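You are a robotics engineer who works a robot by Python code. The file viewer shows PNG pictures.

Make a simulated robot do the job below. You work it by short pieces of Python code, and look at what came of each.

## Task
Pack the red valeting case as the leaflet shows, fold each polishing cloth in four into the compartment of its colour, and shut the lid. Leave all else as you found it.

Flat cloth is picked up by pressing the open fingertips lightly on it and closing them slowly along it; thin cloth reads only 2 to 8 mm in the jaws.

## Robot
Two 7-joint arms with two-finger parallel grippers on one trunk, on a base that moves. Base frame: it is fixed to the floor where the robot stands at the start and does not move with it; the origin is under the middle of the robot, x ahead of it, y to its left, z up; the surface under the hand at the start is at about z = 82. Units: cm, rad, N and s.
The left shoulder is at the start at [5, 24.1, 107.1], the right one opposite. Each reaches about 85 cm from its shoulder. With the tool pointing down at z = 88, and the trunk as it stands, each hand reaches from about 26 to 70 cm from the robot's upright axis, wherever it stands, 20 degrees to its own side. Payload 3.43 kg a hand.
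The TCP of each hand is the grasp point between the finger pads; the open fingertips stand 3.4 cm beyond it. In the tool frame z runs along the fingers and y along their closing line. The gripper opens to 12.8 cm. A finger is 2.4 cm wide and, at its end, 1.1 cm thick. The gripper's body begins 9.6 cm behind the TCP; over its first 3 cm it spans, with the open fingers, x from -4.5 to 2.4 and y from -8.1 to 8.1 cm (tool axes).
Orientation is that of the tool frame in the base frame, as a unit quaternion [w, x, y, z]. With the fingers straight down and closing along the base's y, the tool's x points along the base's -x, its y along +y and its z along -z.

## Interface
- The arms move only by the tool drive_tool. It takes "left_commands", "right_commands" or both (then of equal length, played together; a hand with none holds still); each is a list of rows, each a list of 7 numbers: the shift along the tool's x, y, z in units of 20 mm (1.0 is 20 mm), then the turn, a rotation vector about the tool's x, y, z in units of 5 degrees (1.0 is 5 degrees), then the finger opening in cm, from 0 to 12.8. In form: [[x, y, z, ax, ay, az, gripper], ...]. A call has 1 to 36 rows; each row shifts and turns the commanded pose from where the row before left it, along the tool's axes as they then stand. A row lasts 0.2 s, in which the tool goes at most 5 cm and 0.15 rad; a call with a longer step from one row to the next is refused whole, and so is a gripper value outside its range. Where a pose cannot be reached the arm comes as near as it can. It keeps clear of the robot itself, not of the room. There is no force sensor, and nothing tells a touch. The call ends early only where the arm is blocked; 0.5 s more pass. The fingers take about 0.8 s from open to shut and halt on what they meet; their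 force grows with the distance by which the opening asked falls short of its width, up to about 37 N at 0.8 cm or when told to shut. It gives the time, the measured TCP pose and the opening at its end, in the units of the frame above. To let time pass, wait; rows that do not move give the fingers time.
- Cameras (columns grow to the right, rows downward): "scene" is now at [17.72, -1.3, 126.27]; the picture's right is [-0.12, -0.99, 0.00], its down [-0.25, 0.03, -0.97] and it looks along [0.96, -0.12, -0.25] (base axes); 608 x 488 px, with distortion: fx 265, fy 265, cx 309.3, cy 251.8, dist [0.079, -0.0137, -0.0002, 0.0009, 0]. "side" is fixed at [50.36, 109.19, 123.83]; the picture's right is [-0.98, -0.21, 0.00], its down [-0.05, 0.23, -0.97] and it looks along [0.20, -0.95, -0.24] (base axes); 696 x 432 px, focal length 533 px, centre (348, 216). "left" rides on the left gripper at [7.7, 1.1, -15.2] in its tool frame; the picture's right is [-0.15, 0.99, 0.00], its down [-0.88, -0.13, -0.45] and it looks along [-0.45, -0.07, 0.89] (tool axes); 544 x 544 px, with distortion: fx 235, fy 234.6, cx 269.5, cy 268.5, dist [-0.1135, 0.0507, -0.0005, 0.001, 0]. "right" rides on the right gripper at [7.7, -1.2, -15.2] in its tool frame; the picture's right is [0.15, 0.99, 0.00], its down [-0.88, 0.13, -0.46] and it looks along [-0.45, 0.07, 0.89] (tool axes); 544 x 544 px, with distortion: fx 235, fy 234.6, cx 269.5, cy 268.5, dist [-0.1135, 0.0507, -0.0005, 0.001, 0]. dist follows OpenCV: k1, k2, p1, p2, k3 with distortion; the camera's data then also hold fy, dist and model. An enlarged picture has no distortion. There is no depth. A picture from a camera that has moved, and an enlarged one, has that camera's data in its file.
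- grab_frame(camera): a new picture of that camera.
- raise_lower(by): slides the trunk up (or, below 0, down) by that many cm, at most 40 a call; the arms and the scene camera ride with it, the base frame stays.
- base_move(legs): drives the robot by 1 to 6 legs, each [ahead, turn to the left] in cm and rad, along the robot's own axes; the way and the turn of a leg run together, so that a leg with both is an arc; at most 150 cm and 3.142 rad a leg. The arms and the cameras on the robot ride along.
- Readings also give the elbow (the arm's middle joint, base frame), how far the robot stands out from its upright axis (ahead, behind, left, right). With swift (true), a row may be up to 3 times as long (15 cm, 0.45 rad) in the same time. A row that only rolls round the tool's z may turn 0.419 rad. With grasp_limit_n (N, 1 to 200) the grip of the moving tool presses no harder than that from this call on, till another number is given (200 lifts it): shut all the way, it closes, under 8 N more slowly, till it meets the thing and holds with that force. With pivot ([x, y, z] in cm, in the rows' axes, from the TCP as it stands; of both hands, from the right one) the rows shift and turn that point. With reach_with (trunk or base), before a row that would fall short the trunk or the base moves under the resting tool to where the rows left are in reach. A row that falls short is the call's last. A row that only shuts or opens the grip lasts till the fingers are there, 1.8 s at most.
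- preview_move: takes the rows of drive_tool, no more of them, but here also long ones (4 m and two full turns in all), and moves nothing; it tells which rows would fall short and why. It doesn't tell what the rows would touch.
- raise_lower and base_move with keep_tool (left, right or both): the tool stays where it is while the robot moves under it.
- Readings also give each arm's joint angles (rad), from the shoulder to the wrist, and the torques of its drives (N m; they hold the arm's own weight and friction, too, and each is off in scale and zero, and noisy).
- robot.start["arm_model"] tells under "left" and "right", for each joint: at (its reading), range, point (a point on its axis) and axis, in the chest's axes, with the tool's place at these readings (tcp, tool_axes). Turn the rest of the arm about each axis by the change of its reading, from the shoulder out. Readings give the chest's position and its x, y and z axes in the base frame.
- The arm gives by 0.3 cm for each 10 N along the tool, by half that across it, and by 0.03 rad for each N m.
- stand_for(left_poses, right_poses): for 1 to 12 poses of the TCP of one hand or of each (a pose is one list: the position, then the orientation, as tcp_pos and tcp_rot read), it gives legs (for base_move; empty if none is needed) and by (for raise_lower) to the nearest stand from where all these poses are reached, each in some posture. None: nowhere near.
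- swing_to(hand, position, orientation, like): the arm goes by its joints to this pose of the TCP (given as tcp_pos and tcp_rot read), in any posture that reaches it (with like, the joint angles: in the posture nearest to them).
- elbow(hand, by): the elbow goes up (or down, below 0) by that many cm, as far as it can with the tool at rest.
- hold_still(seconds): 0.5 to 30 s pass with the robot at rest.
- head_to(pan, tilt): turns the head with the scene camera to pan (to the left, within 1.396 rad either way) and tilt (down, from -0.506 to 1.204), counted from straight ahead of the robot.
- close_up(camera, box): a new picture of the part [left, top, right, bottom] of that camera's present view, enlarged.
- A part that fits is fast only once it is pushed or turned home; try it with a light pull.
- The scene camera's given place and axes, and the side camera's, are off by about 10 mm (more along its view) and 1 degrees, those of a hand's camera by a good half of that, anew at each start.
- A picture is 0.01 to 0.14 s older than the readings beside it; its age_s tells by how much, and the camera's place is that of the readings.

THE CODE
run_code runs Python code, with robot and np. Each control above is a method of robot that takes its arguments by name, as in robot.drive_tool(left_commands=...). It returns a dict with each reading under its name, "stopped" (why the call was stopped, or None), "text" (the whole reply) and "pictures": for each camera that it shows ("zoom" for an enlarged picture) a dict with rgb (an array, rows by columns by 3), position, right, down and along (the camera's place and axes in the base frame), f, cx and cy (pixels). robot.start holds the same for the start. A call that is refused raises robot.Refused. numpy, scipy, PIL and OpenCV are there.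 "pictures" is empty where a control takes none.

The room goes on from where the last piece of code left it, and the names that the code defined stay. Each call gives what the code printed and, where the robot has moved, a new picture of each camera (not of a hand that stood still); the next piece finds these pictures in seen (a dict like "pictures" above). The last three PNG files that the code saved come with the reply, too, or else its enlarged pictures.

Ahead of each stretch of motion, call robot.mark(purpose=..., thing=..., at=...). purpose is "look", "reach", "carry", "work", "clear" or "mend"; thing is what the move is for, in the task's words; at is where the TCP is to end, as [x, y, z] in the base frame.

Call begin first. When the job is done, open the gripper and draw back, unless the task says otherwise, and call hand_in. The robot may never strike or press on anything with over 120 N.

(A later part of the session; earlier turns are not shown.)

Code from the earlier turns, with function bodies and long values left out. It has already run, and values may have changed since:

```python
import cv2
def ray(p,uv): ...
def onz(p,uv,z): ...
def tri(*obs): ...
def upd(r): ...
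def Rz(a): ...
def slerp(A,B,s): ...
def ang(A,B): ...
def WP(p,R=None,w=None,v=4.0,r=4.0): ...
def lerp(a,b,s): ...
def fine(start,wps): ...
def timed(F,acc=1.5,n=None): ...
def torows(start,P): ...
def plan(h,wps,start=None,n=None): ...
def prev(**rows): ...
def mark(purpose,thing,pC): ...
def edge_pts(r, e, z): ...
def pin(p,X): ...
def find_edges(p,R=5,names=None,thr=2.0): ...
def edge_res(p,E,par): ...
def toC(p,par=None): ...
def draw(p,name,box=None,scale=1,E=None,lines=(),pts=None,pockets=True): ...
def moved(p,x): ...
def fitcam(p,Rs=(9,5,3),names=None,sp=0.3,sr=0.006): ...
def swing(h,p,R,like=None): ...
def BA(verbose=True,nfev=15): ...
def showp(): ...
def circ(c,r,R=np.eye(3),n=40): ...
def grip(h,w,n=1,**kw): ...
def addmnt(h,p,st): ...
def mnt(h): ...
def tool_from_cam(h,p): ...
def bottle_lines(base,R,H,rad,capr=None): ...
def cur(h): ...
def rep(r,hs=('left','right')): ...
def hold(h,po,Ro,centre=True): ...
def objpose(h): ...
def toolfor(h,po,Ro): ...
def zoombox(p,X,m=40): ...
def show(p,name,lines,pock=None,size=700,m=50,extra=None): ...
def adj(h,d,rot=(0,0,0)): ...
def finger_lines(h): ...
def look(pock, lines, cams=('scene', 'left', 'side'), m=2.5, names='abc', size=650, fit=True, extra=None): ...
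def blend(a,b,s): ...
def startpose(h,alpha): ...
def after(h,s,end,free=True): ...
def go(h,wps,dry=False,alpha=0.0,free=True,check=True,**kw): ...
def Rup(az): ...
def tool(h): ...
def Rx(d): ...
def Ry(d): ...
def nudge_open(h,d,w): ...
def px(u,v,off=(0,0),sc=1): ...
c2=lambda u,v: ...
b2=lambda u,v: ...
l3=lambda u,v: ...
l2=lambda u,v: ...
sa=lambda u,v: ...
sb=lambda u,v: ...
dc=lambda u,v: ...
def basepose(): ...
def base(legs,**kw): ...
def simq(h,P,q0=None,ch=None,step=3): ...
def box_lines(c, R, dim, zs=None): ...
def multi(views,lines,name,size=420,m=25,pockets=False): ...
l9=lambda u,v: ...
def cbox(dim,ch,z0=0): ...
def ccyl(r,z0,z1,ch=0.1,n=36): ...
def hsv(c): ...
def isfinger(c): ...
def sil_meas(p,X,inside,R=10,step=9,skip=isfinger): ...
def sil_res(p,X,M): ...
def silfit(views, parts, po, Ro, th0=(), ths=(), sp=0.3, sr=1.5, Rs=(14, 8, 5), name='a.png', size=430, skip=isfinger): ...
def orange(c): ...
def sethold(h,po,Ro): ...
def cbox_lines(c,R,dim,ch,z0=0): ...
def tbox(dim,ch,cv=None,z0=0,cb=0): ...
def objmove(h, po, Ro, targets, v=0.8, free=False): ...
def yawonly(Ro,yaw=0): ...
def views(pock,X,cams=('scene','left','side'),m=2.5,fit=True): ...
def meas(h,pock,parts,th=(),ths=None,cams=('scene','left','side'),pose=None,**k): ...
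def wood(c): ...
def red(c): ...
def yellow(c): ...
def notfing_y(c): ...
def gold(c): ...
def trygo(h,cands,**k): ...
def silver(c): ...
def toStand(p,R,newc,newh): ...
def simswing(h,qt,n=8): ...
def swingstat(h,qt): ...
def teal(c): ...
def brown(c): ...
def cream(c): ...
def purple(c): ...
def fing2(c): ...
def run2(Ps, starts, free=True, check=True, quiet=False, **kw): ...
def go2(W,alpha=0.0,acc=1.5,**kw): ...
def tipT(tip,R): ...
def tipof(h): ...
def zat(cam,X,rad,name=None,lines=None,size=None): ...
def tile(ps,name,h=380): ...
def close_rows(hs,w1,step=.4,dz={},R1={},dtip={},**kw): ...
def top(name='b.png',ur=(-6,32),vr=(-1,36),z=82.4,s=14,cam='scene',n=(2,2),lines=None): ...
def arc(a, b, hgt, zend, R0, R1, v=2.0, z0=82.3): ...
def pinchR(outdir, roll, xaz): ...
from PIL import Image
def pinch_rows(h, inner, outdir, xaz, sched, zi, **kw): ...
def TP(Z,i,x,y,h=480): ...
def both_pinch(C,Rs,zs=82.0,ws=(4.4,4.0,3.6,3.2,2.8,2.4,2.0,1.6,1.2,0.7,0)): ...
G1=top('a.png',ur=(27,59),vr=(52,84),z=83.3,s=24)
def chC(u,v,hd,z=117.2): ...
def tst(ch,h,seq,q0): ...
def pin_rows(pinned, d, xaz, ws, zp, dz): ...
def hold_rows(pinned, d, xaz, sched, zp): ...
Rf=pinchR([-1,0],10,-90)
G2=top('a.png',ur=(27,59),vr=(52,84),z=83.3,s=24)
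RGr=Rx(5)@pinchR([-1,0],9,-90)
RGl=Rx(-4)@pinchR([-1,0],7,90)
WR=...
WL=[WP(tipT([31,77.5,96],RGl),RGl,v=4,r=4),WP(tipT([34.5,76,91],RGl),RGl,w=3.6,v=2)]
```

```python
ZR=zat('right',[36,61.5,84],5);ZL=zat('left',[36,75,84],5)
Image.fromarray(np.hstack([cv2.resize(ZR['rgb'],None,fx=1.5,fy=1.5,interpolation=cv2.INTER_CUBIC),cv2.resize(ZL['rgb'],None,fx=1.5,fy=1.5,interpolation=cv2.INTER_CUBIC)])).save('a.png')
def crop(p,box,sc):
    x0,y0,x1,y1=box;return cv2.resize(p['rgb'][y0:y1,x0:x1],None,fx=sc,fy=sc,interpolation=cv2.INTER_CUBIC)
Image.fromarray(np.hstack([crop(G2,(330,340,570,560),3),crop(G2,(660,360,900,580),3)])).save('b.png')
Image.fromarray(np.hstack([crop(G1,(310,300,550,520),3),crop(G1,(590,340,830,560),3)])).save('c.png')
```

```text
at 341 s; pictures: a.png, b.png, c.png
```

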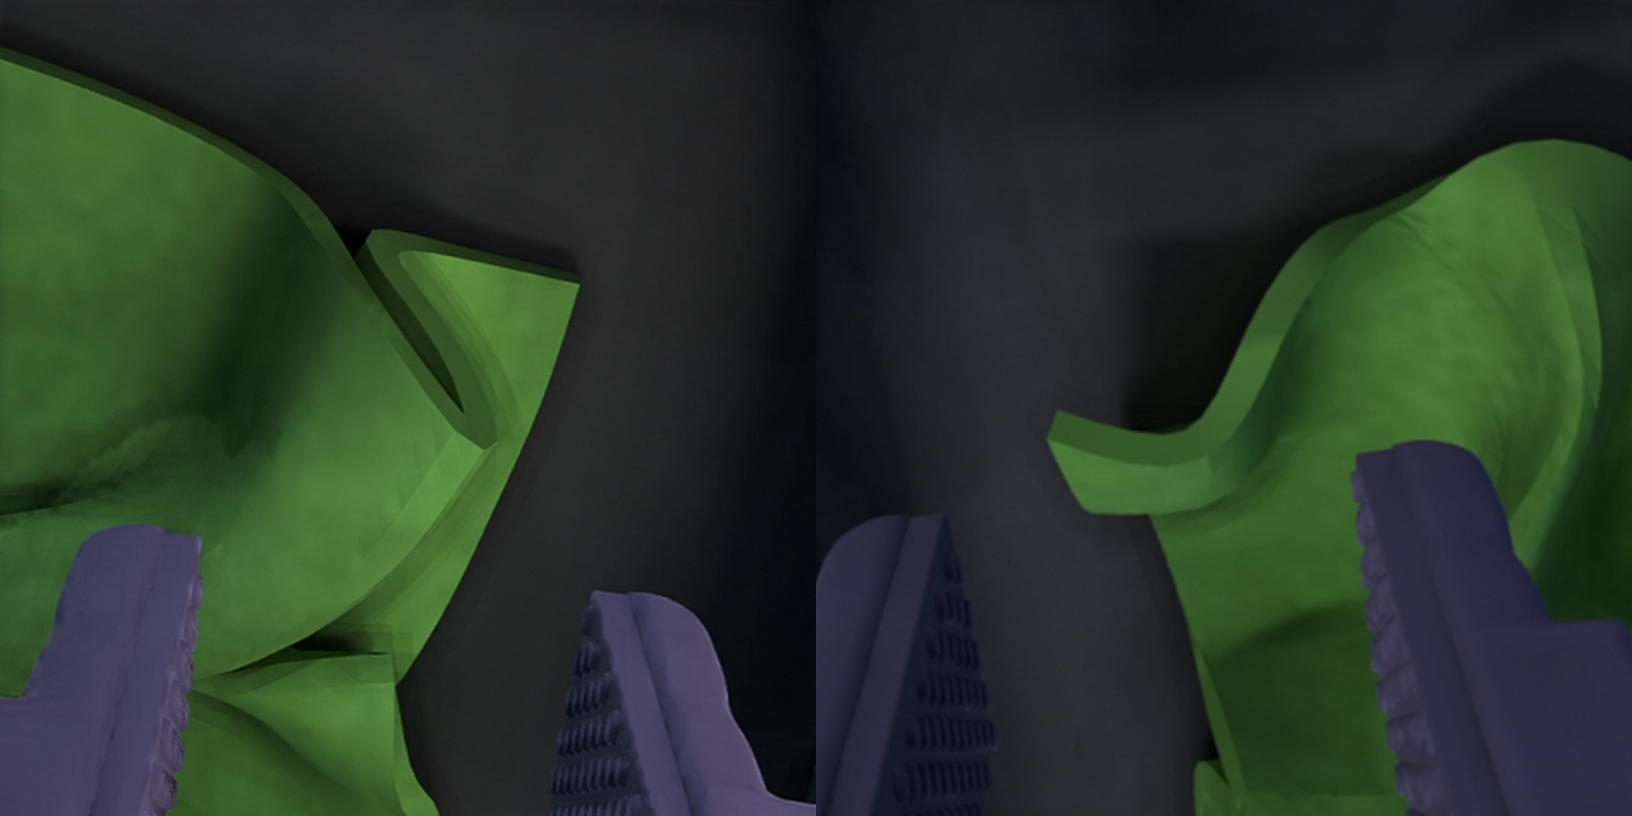

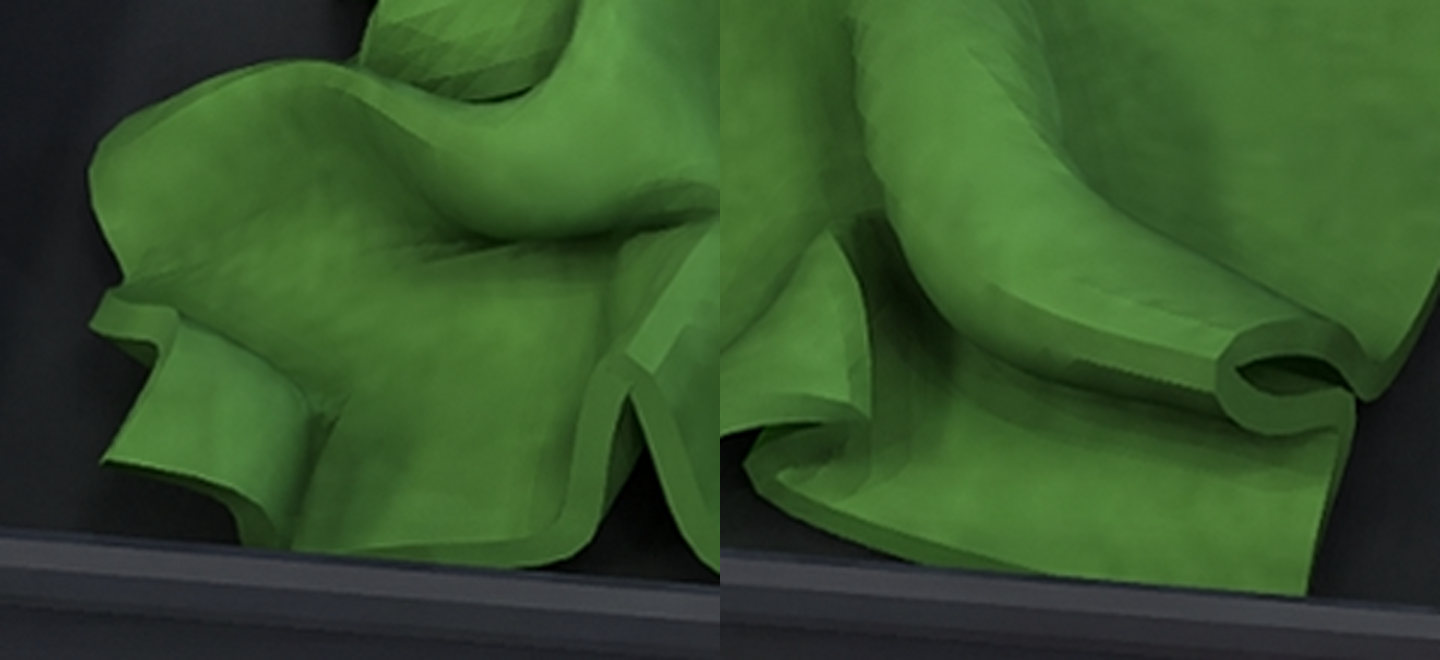

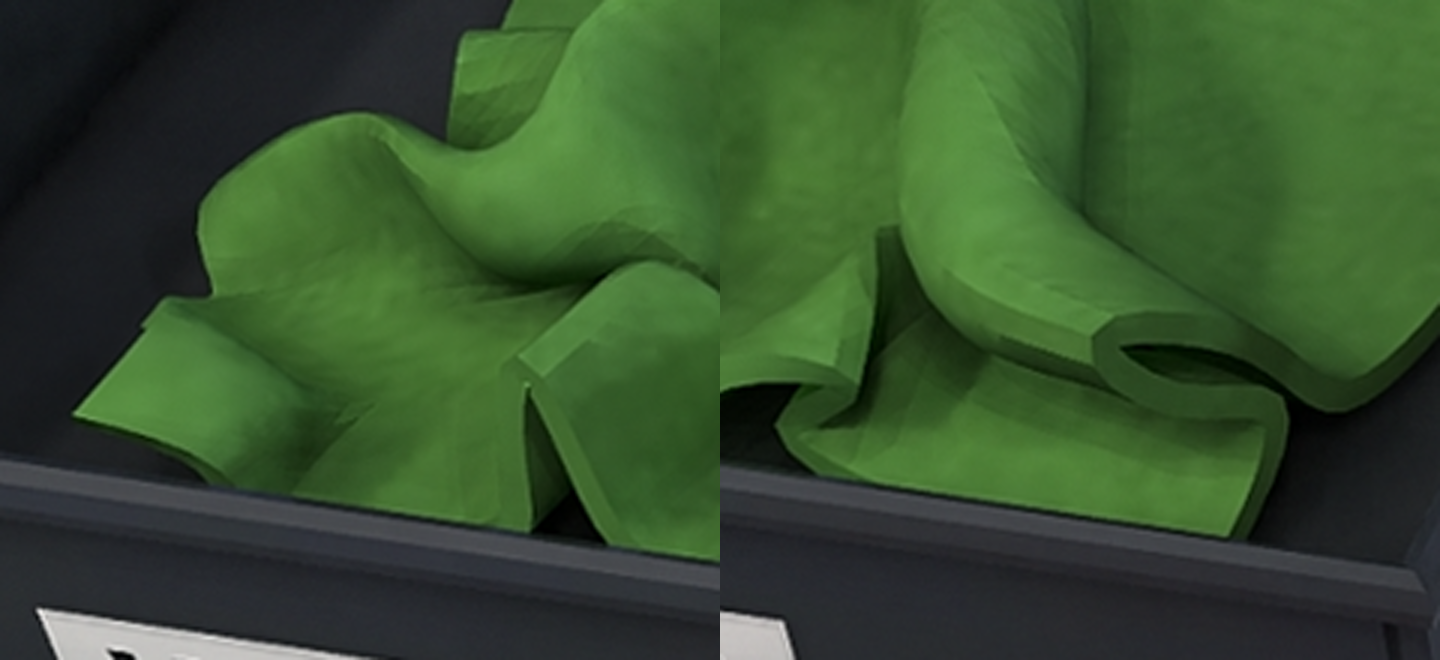

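```python
a=top('a.png',ur=(27,39),vr=(53,66),z=88.2,s=44,cam='right',n=(1,1))
b=top('b.png',ur=(27,39),vr=(70,84),z=88.2,s=44,cam='left',n=(1,1))
for nm,obs in [('crest end',[(ZR,(492/1.5,447/1.5)),(G2,(828,484)),(G1,(720,457))]),('root',[(ZR,(375/1.5,235/1.5)),(G2,(871,493)),(G1,(778,474))]),('crest2',[(ZR,(365/1.5,560/1.5)),(G2,(752,457))]),('L root',[(ZR,(398/1.5,683/1.5)),(G2,(668,515)),(G1,(609,482))]),('NL',[(ZL,((1047-816)/1.5,440/1.5)),(G2,(366,493)),(G1,(336,437))])]:
    X,e=tri(*obs);print(nm,X,e)
print(onz(ZR,(579/1.5,285/1.5),82.8),ZR['position'],ZL['position'])
```

```text
crest end [34.8  60.72 86.31] [0.13, 0.07, 0.19]
root [36.71 59.38 84.11] [0.05, 0.1, 0.08]
crest2 [36.18 63.1  85.71] [0.33, 0.33]
L root [35.8  65.92 83.18] [0.33, 0.26, 0.07]
NL [33.79 75.6  85.36] [0.04, 0.01, 0.05]
[34.25 59.9  82.8 ] [ 33.13  52.01 109.95] [ 33.02  84.87 108.71]
at 341 s; pictures: a.png, b.png
```

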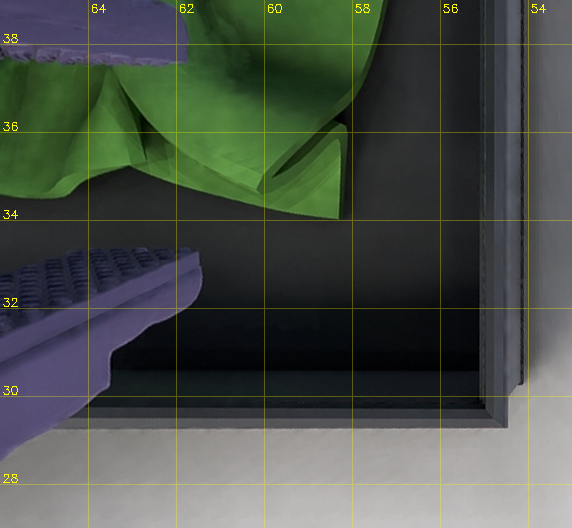

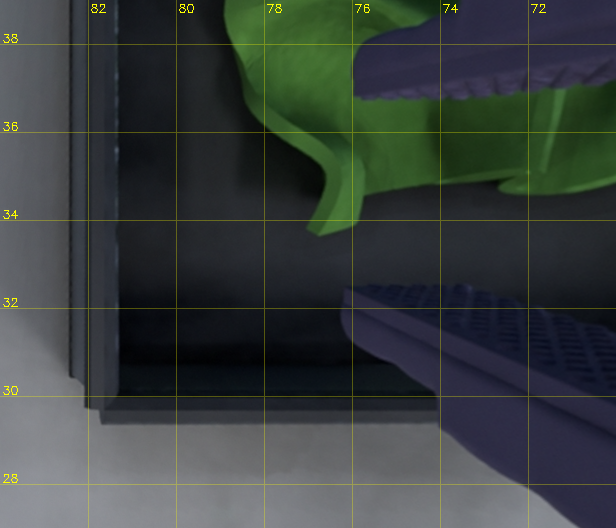

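```python
RPr=Rx(10)@Rz(np.radians(-22))@pinchR([-1,0],9,-90);RPl=Rx(-3)@pinchR([-1,0],5,90)
tr=np.array([36.6,61.55,84.6]);tl=np.array([36.25,73.1,82.5])
WR=[WP(tipT(tr+[-0.3,-0.4,3.5],RPr),RPr,w=4.4,v=2,r=1.5),WP(tipT(tr,RPr),RPr,v=1.0)]
WL=[WP(tipT(tl+[-0.1,0.1,4.5],RPl),RPl,w=3.4,v=2,r=1.5),WP(tipT(tl+[0,0,1.2],RPl),RPl,v=1.0)]
go2({'right':WR,'left':WL})
print(tipof('right'),tipof('left'))
ZR=zat('right',[36.5,61.5,84.5],5);ZL=zat('left',[36.3,73.5,83.5],5)
tile([ZR,ZL,zat('scene',[36.3,67.3,85],8)],'a.png',h=560)
```

```text
t 344.0 stopped: None | chest [-26.14  56.17 117.57] head 6.6
right [36.28 61.24 87.93] z [ 0.14  0.11 -0.98] x [-0.38 -0.91 -0.16] w 4.41 err [ 0.18  0.08 -0.01] [-0.02  0.08 -0.11] 
   q [ 1.42  0.04 -1.5   0.8  -1.76  1.33  2.85] elb [ 12.  37. 113.] tq [16.  -1.3  4.5  0.8 -0.2 -0.3 -0.1]
left [35.98 73.34 87.22] z [ 0.09 -0.05 -0.99] x [ 0.    1.   -0.05] w 3.4 err [0.03 0.06 0.13] [ 0.21 -0.05 -0.21] 
   q [ 1.41  0.14 -1.46  0.73  1.4  -1.41 -1.1 ] elb [  7.  86. 113.] tq [21.6 -0.6  4.5  1.6  0.1  0.   0. ]
[36.77 61.63 84.58] [36.28 73.17 83.83]
at 344 s; pictures: scene, right, left, side, a.png
```

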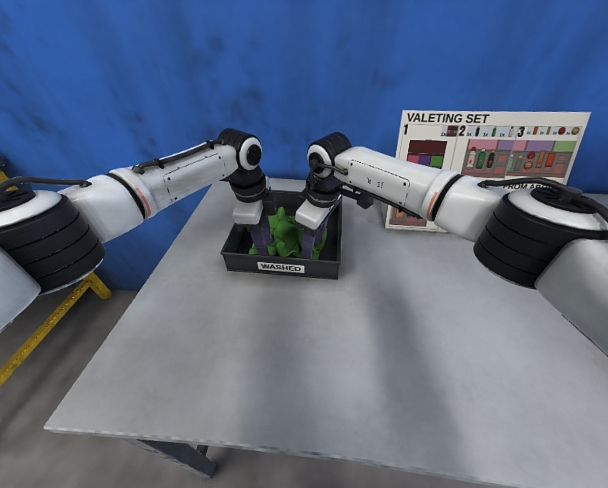

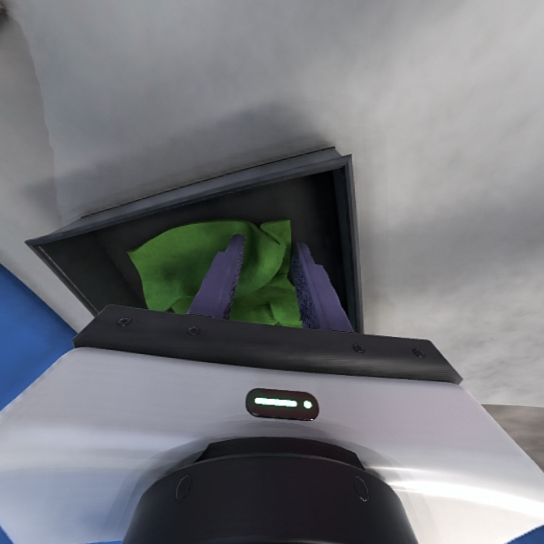

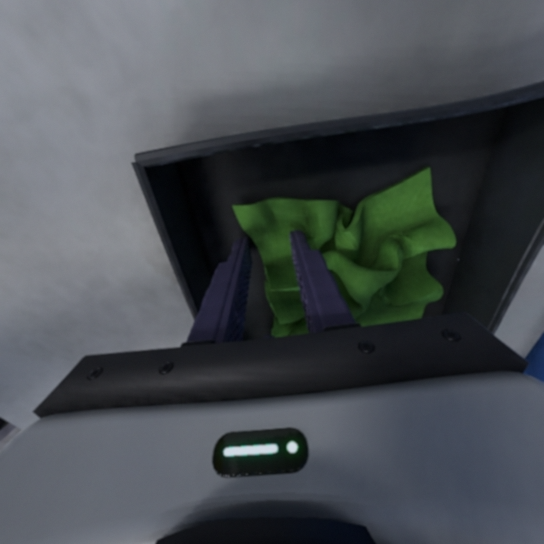

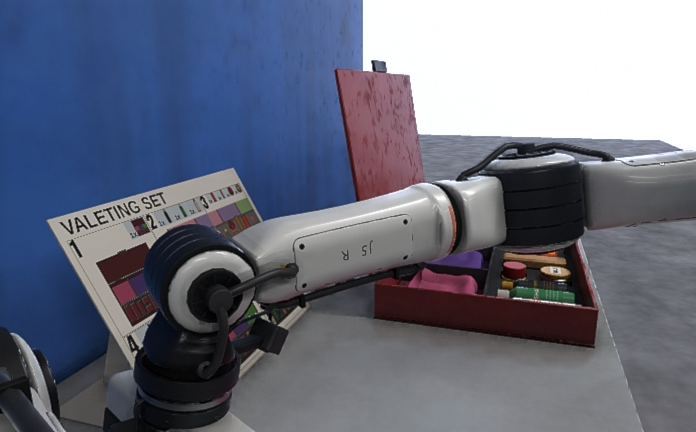

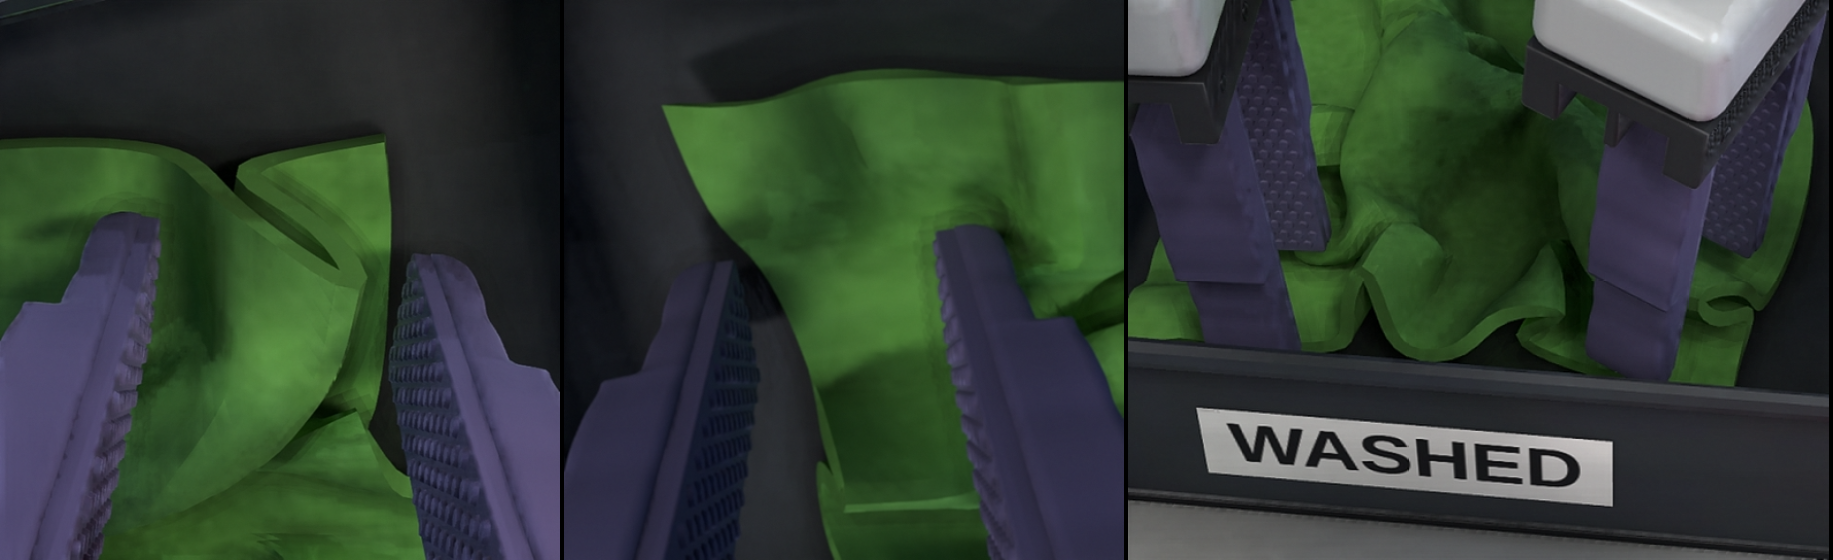

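```python
HL=top('b.png',ur=(30,43),vr=(68,82),z=83.3,s=44,cam='left',n=(1,1))
ZS=zat('scene',[35,76.5,84],4)
Image.fromarray(ZS['rgb']).save('a.png')
```

```text
at 344 s; pictures: b.png, a.png
```

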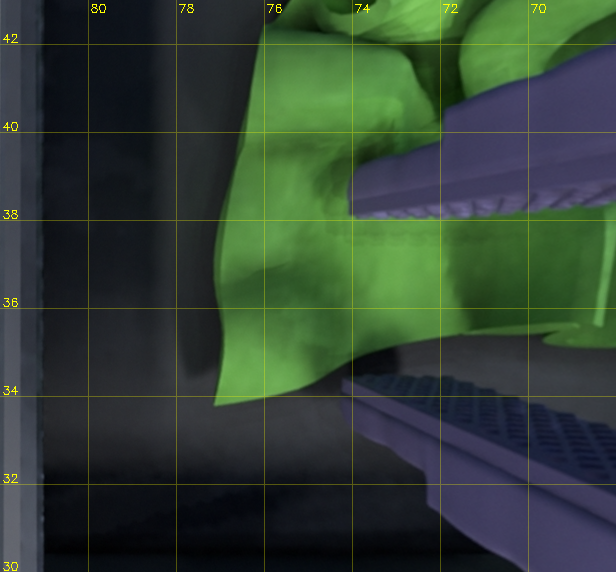

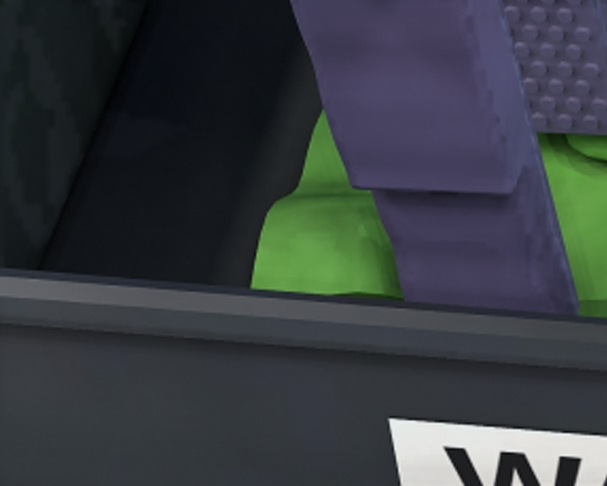

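```python
mark('work','green cloth',[36.2,73.3,85.9])
tl=np.array([36.0,73.2,82.5]);tr2=np.array([36.9,61.45,84.4])
PL=[(tipT(tl+[0,0,1.1],RPl),RPl,3.8),(tipT(tl+[0,0,.5],RPl),RPl,3.8),(tipT(tl,RPl),RPl,3.8),(tipT(tl,RPl),RPl,3.8)]
PR=[(tipT(tr,RPr),RPr,4.4)]*4
ws=[3.4,3.0,2.6,2.2,1.8,1.4,1.0,0.5,0];wr=[3.9,3.4,2.9,2.5,2.1,1.7,1.3,0.8,0]
for i in range(9):
    s=(i+1)/9;R=Rx(-3)@pinchR([-1,0],5+3*s,90)
    PL.append((tipT(tl+[.6*s,0,0],R),R,ws[i]));PR.append((tipT(tr+(tr2-tr)*s,RPr),RPr,wr[i]))
r=run2({'right':PR,'left':PL},{h:startpose(h,0) for h in('right','left')},free=False)
ZR=zat('right',[36.5,61.5,84.5],5);ZL=zat('left',[36.3,73.5,83.5],5)
tile([ZR,ZL,zat('scene',[36.3,67.3,85],9)],'a.png',h=560)
```

```text
t 347.1 stopped: None | chest [-26.23  56.17 117.51] head 6.6
right [36.39 61.13 87.83] z [ 0.15  0.11 -0.98] x [-0.38 -0.91 -0.16] w 0.86 err [-0.02  0.07  0.09] [-0.06 -0.27 -0.17] 
   q [ 1.42  0.04 -1.5   0.8  -1.76  1.33  2.85] elb [ 12.  37. 113.] tq [15.5 -2.3  4.2  0.4  0.2  0.  -0.2]
left [36.15 73.4  86.2 ] z [ 0.15 -0.05 -0.99] x [-0.    1.   -0.05] w 0.85 err [0.02 0.02 0.34] [ 0.13 -0.51  0.14] 
   q [ 1.4   0.19 -1.51  0.83  1.39 -1.33 -1.03] elb [  6.  88. 113.] tq [16.4 -1.5  3.4  1.4  0.5  0.1 -0. ]
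at 347 s; pictures: scene, right, left, side, a.png
```

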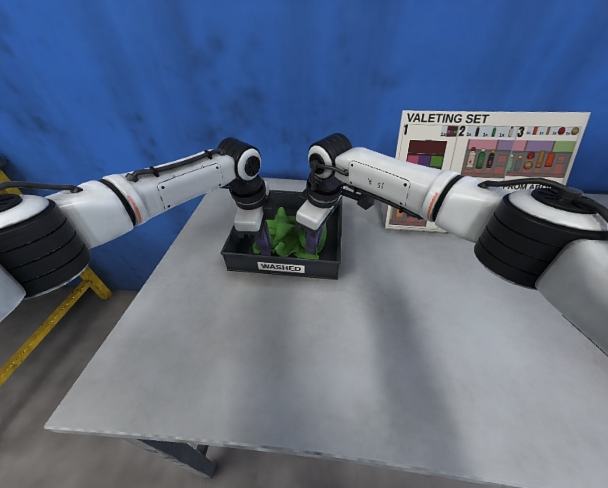

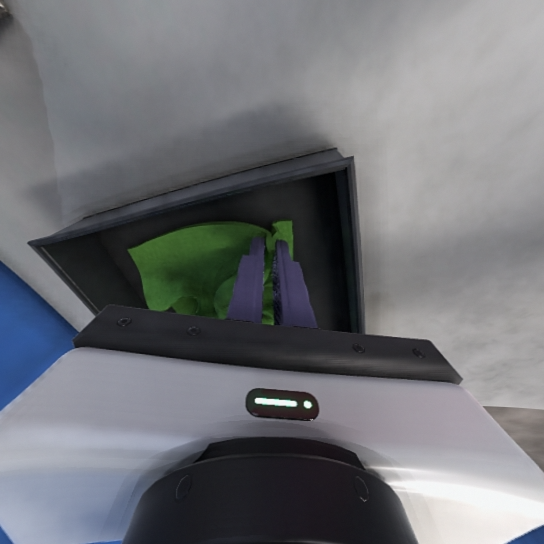

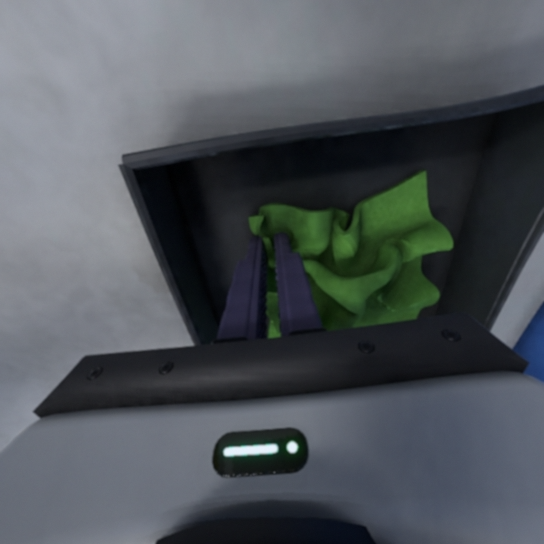

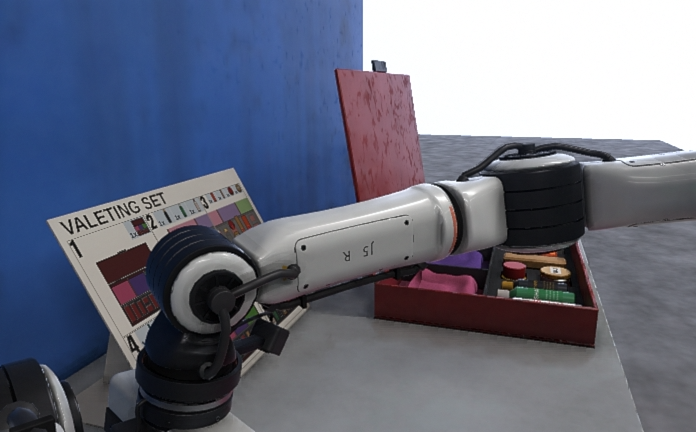

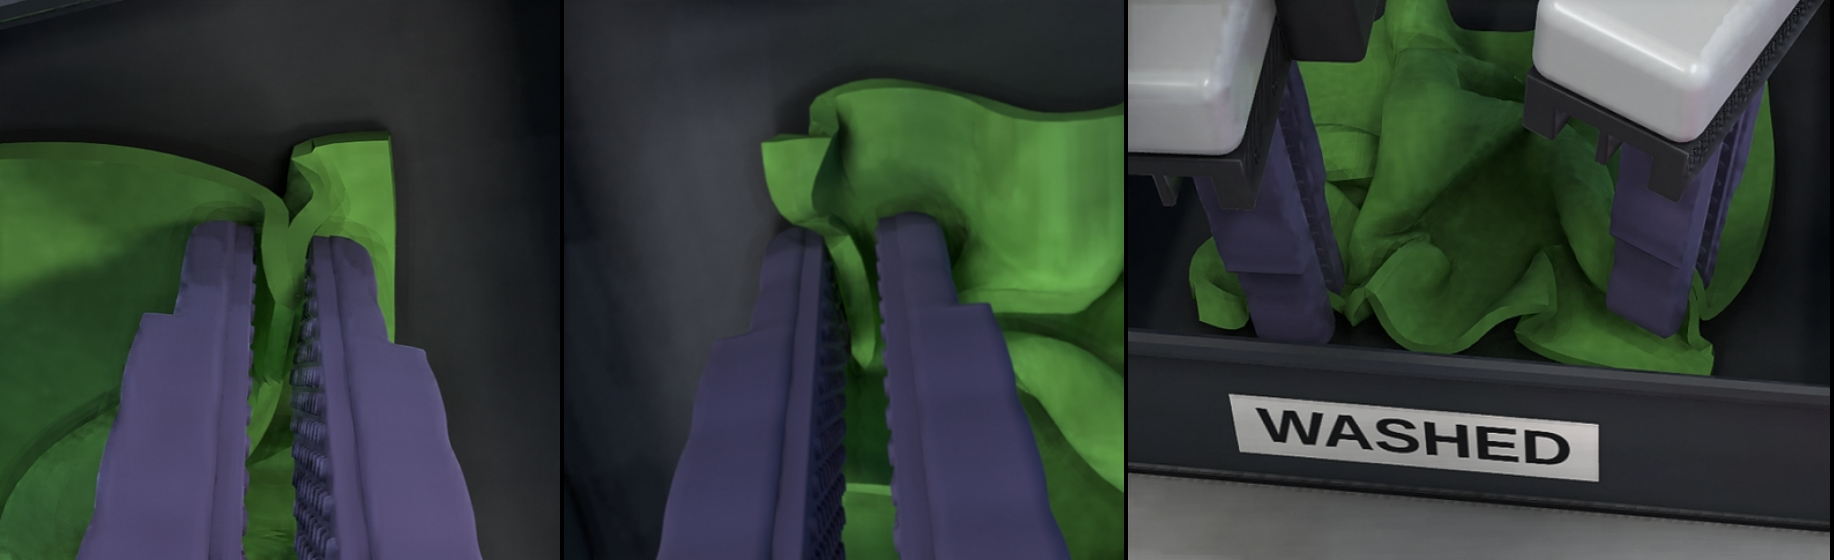

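```python
RHr=Rx(4)@pinchR([-1,0],20,-90);RHl=Rx(-4)@pinchR([-1,0],20,90)
Rmr=slerp(RPr,RHr,.5);Rml=slerp(RPl,RHl,.5)
WR=[WP(tipT([36.7,60.5,91],RPr),RPr,v=2.5,r=3),WP(tipT([36.3,56,100],Rmr),Rmr,v=3,r=5),WP(tipT([34.5,50,109],RHr),RHr,v=3)]
WL=[WP(tipT([36.5,73.6,91],RPl),RPl,v=2.5,r=3),WP(tipT([36.3,73.3,102.5],Rml),Rml,v=3,r=5),WP(tipT([34.5,70,113.5],RHl),RHl,v=3)]
mark('carry','green cloth',[9.5,29,88])
go2({'right':WR,'left':WL})
print(tipof('right'),tipof('left'))
Z=[zat('scene',[34,61,100],17),zat('right',[35,55,100],12),zat('left',[35,68,103],12)]
tile(Z,'a.png',h=560)
```

```text
t 350.1 stopped: None | chest [-25.97  56.27 117.64] head 6.6
right [ 33.4   49.82 112.28] z [ 0.34  0.07 -0.94] x [-0.   -1.   -0.07] w 0.56 err [0.06 0.05 0.09] [ 0.08  0.01 -0.25] 
   q [ 1.8   0.46 -1.38  1.4  -1.69  1.66  2.62] elb [ 11.  24. 125.] tq [14.2  0.2  5.1 -1.5 -0.7  0.4 -0.1]
left [ 33.49  70.1  116.62] z [ 0.34 -0.07 -0.94] x [ 0.    1.   -0.07] w 0.66 err [ 0.15 -0.12 -0.06] [-0.21  0.19 -0.05] 
   q [ 1.86  0.25 -1.32  1.08  1.49 -1.68 -0.83] elb [  4.  90. 127.] tq [22.   1.   6.  -1.8 -0.8 -0.  -0. ]
[ 34.56  50.04 109.1 ] [ 34.64  69.86 113.43]
at 351 s; pictures: scene, right, left, side, a.png
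```

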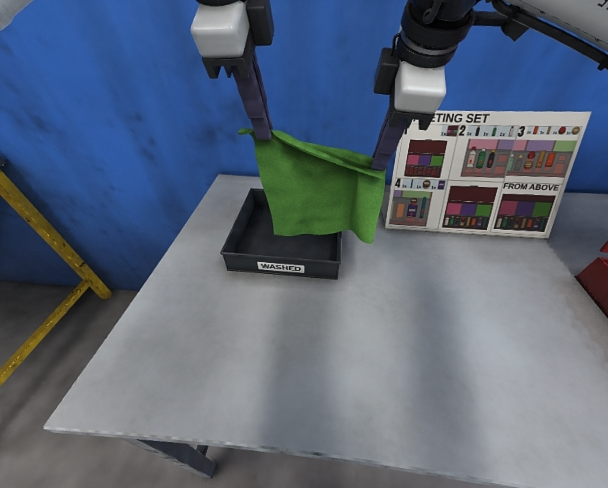

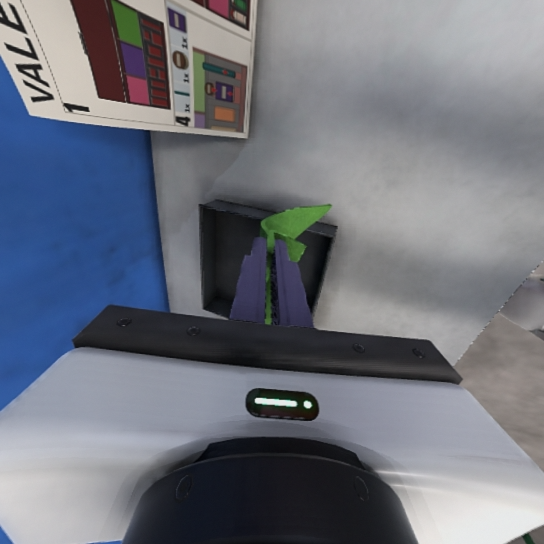

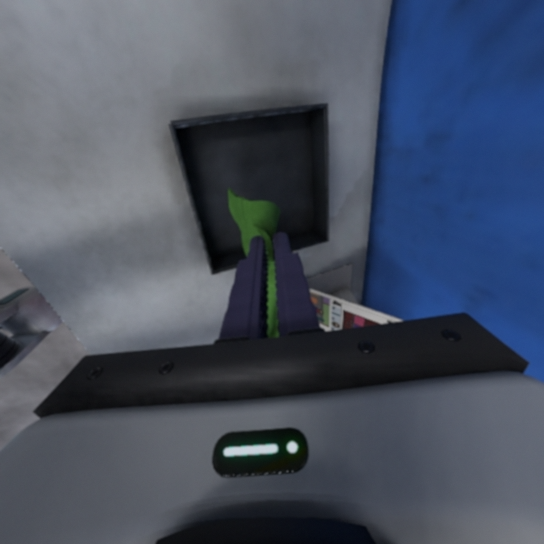

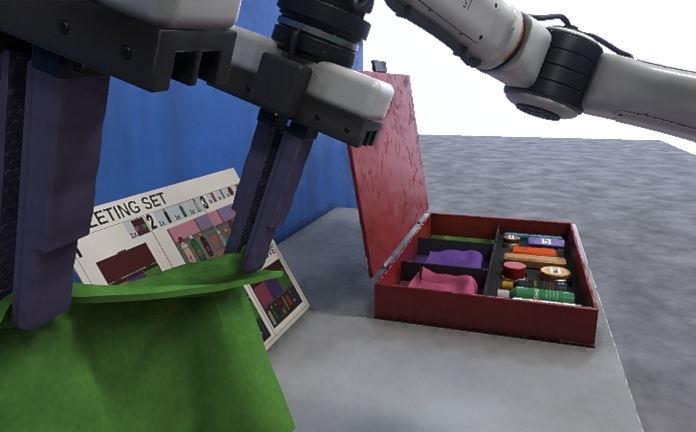

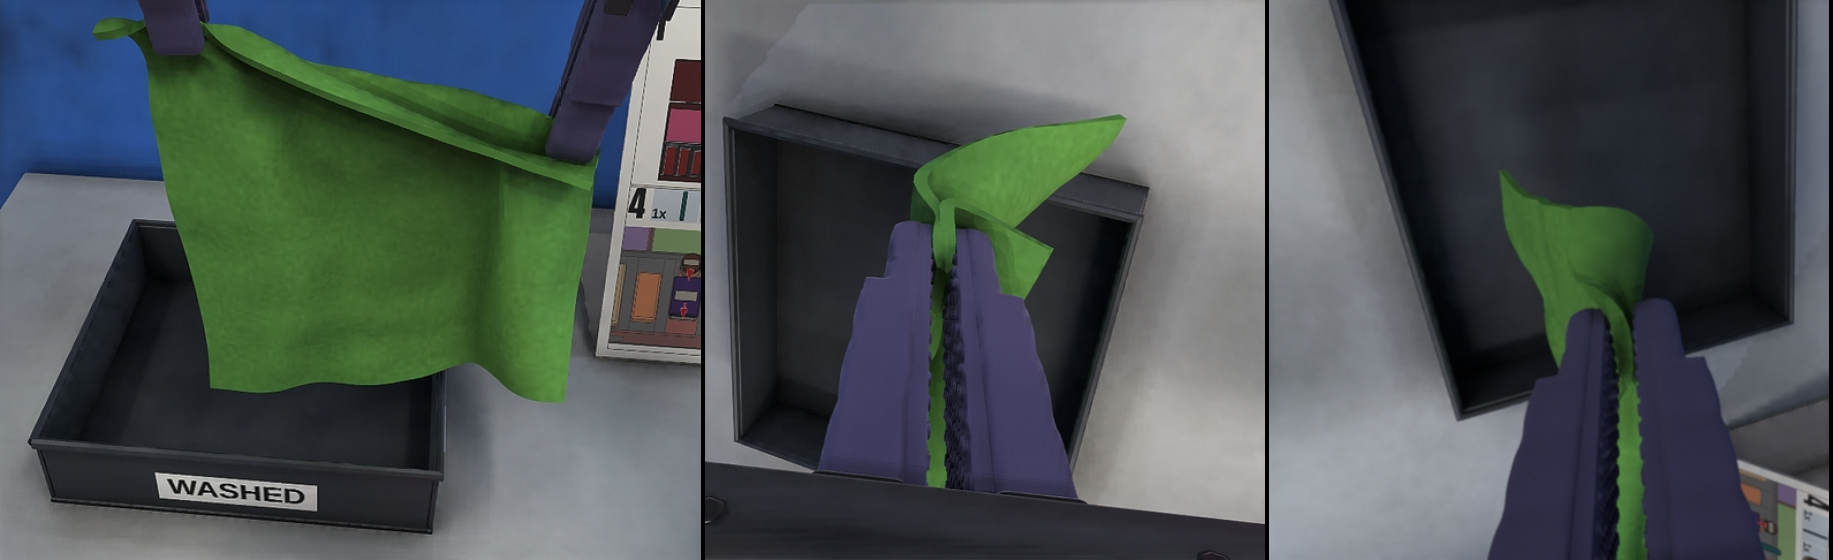

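```python
for nm,obs in [('LR',[(0,561,400),(1,1123,120)]),('flap',[(0,588,188),(1,1052,250)]),('TL',[(0,95,30),(2,1503,172)])]:
    X,e=tri(*[TP(Z,*a,h=560) for a in obs]);print(nm,X,e)
o,d=ray(*TP(Z,0,211,385,h=560))
for u in (33,35,37): print('LL if u',u,o+d*(u-o[0])/d[0])
o,d=ray(*TP(Z,0,400,383,h=560))
for u in (33,35,37): print('mid if u',u,o+d*(u-o[0])/d[0])
```

```text
LR [31.11 48.1  94.16] [0.16, 0.16]
flap [ 31.23  49.18 108.23] [0.03, 0.03]
TL [ 32.46  74.49 113.91] [0.95, 0.95]
LL if u 33 [33.   70.02 91.4 ]
LL if u 35 [35.   70.57 89.55]
LL if u 37 [37.   71.12 87.69]
mid if u 33 [33.   57.71 92.79]
mid if u 35 [35.  57.7 91. ]
mid if u 37 [37.   57.69 89.21]
at 351 s; pictures: none, as the robot has not moved
```

```python
RLr=Rx(2)@pinchR([-1,0],22,-90);RLl=Rx(-9)@pinchR([-1,0],24,90)
WR=[WP(tipT([34.3,30,106.5],RLr),RLr,v=3,r=4),WP(tipT([34,27.8,101.5],RLr),RLr,v=2)]
WL=[WP(tipT([34.3,51,113.5],RLl),RLl,v=3,r=4),WP(tipT([34,48.8,108.5],RLl),RLl,v=2)]
go2({'right':WR,'left':WL})
print(tipof('right'),tipof('left'))
Z=[zat('scene',[34,39,95],17),zat('right',[35,33,93],12),zat('left',[35,47,96],12)]
tile(Z,'a.png',h=560)
```

```text
t 355.4 stopped: None | chest [-26.06  56.12 117.44] head 6.5
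right [ 32.71  27.82 104.64] z [ 0.37  0.04 -0.93] x [ 0.   -1.   -0.05] w 0.56 err [-0.01  0.13 -0.01] [ 0.63 -0.04  0.28] 
   q [ 1.65  1.07 -1.39  1.69 -1.73  1.5   2.3 ] elb [  1.   9. 119.] tq [ 9.4  1.1  4.5 -2.9 -1.7  1.  -0.2]
left [ 32.34  48.96 111.22] z [ 0.4  -0.15 -0.9 ] x [ 0.01  0.99 -0.16] w 0.28 err [-0.28 -0.33 -0.34] [-0.38  0.33 -0.38] 
   q [ 1.81 -0.19 -1.38  0.91  1.41 -1.47 -0.54] elb [  6.  76. 125.] tq [22.1  4.   5.  -3.  -1.6 -0.6  0. ]
[ 33.99  27.98 101.49] [ 33.7   48.44 108.15]
at 356 s; pictures: scene, right, left, side, a.png
```

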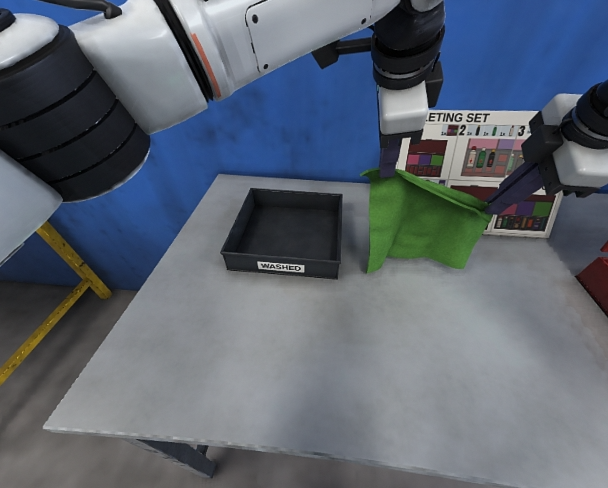

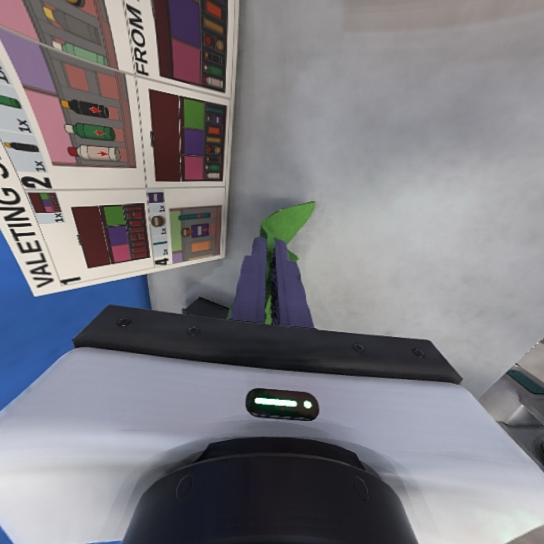

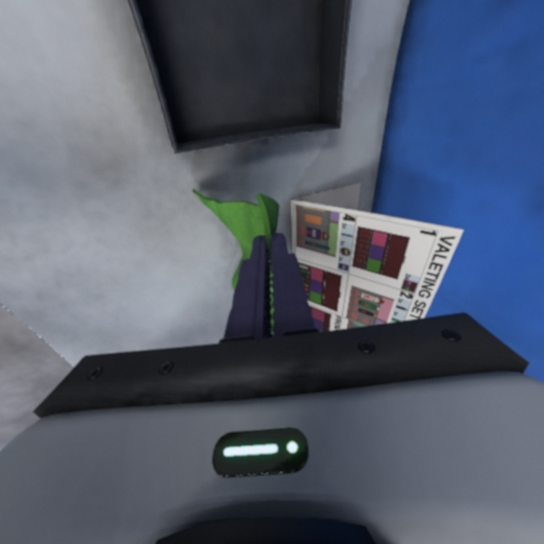

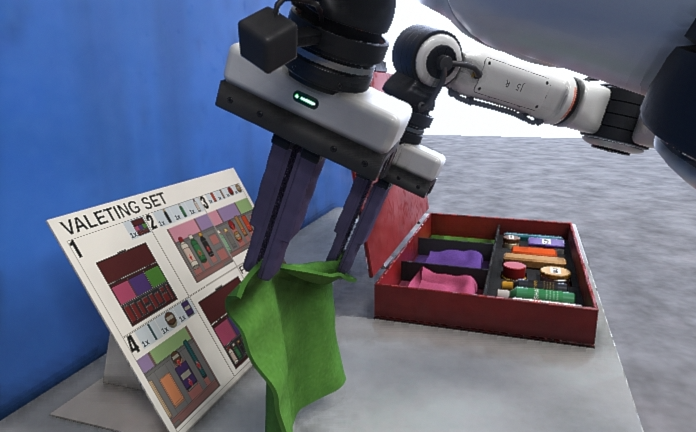

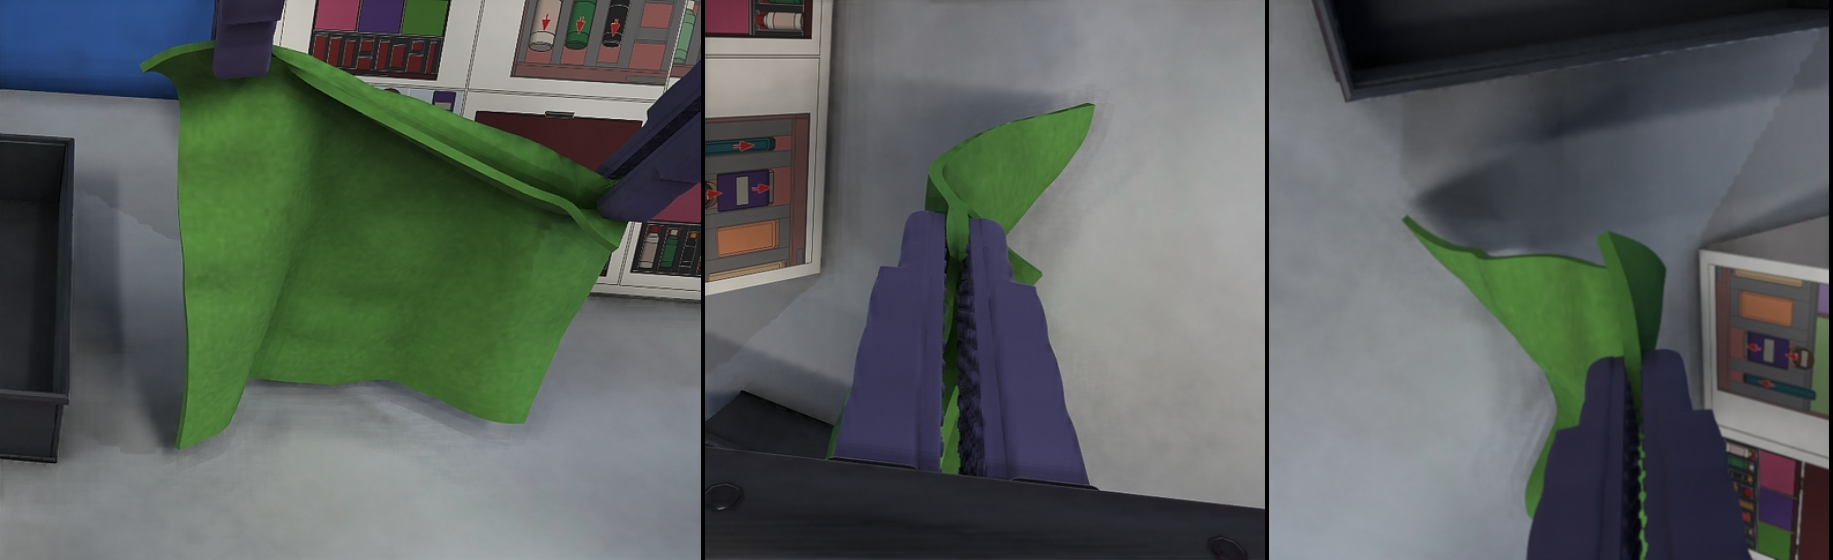

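```python
for nm,obs in [('LR',[(0,524,423),(1,1091,104)]),('flap',[(0,616,247),(1,1042,275)]),('LL',[(0,179,448),(2,1405,217)]),('TL',[(0,143,66),(2,1607,233)])]:
    X,e=tri(*[TP(Z,*a,h=560) for a in obs]);print(nm,X,e)
o,d=ray(*TP(Z,0,330,383,h=560))
for u in (33,35,37): print('mid if u',u,o+d*(u-o[0])/d[0])
Image.fromarray(np.hstack([zat('left',tipof('left'),2.5)['rgb'][:432],zat('side',tipof('left'),4)['rgb']])).save('a.png')
```

```text
LR [33.46 26.23 84.92] [0.06, 0.06]
flap [ 31.26  28.59 100.28] [0.16, 0.16]
LL [30.93 47.41 82.85] [0.3, 0.3]
TL [ 33.38  52.88 107.49] [0.03, 0.03]
mid if u 33 [33.   38.81 87.63]
mid if u 35 [35.   37.94 85.61]
mid if u 37 [37.   37.06 83.59]
at 357 s; pictures: a.png
```

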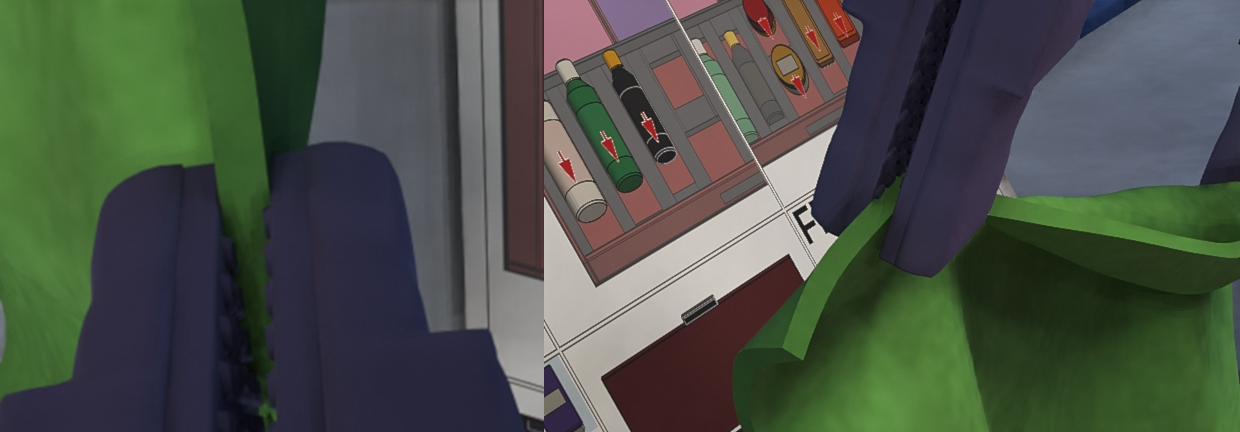

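```python
REr=pinchR([-1,0],10,-90);REl=Rx(-3)@pinchR([-1,0],22,90)
A=[([31.3,28.7,98.6],[30.8,47.9,105.8]),([25.5,28.9,95.6],[24.7,47.9,102.9]),([19,29,90.0],[17.8,48,97.4]),([13,29,84.3],[11.5,48,91.7])]
WR=[WP(tipT(a,slerp(RLr,REr,s)),slerp(RLr,REr,s),v=2.0,r=2.5) for (a,b),s in zip(A,(0,.2,.6,1))]
WL=[WP(tipT(b,slerp(RLl,REl,s)),slerp(RLl,REl,s),v=2.0,r=2.5) for (a,b),s in zip(A,(.1,.35,.7,1))]
st={h:startpose(h,0) for h in('right','left')}
F={'right':timed(fine(st['right'],WR),1.5,n=18),'left':timed(fine(st['left'],WL),1.5,n=18)}
print([round(float(np.linalg.norm(a[0]+3.4*a[1][:,2]-b[0]-3.4*b[1][:,2])),1) for a,b in zip(F['right'],F['left'])])
run2(F,st)
p=top('a.png',ur=(-4,38),vr=(20,60),z=82.4,s=16)
Z=[zat('right',[16,30,84],12),zat('left',[20,47,84],13)]
tile(Z,'b.png',h=560)
```

```text
[21.7, 21.1, 20.7, 20.5, 20.4, 20.4, 20.4, 20.4, 20.4, 20.4, 20.4, 20.4, 20.4, 20.4, 20.4, 20.4, 20.4, 20.4]
t 360.7 stopped: None | chest [-26.02  56.2  117.61] head 6.5
right [12.39 28.95 87.56] z [ 0.18 -0.   -0.98] x [-0. -1.  0.] w 0.56 err [-0.02 -0.05 -0.09] [-0.22 -0.31 -0.  ] 
   q [ 1.33  1.38 -1.58  2.34 -1.94  1.34  2.69] elb [ -7.   4. 115.] tq [ 5.3  1.7  4.8  0.2 -0.4  0.4 -0.2]
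left [10.3  48.2  94.81] z [ 0.37 -0.05 -0.93] x [-0.    1.   -0.05] w 0.28 err [ 0.07  0.04 -0.04] [-0.07  0.18  0.14] 
   q [ 1.62 -0.11 -1.63  1.84  1.22 -1.54  0.29] elb [  7.  79. 119.] tq [14.8  1.   7.1 -1.  -0.3 -0.4 -0. ]
at 361 s; pictures: scene, right, left, side, a.png, b.png
```

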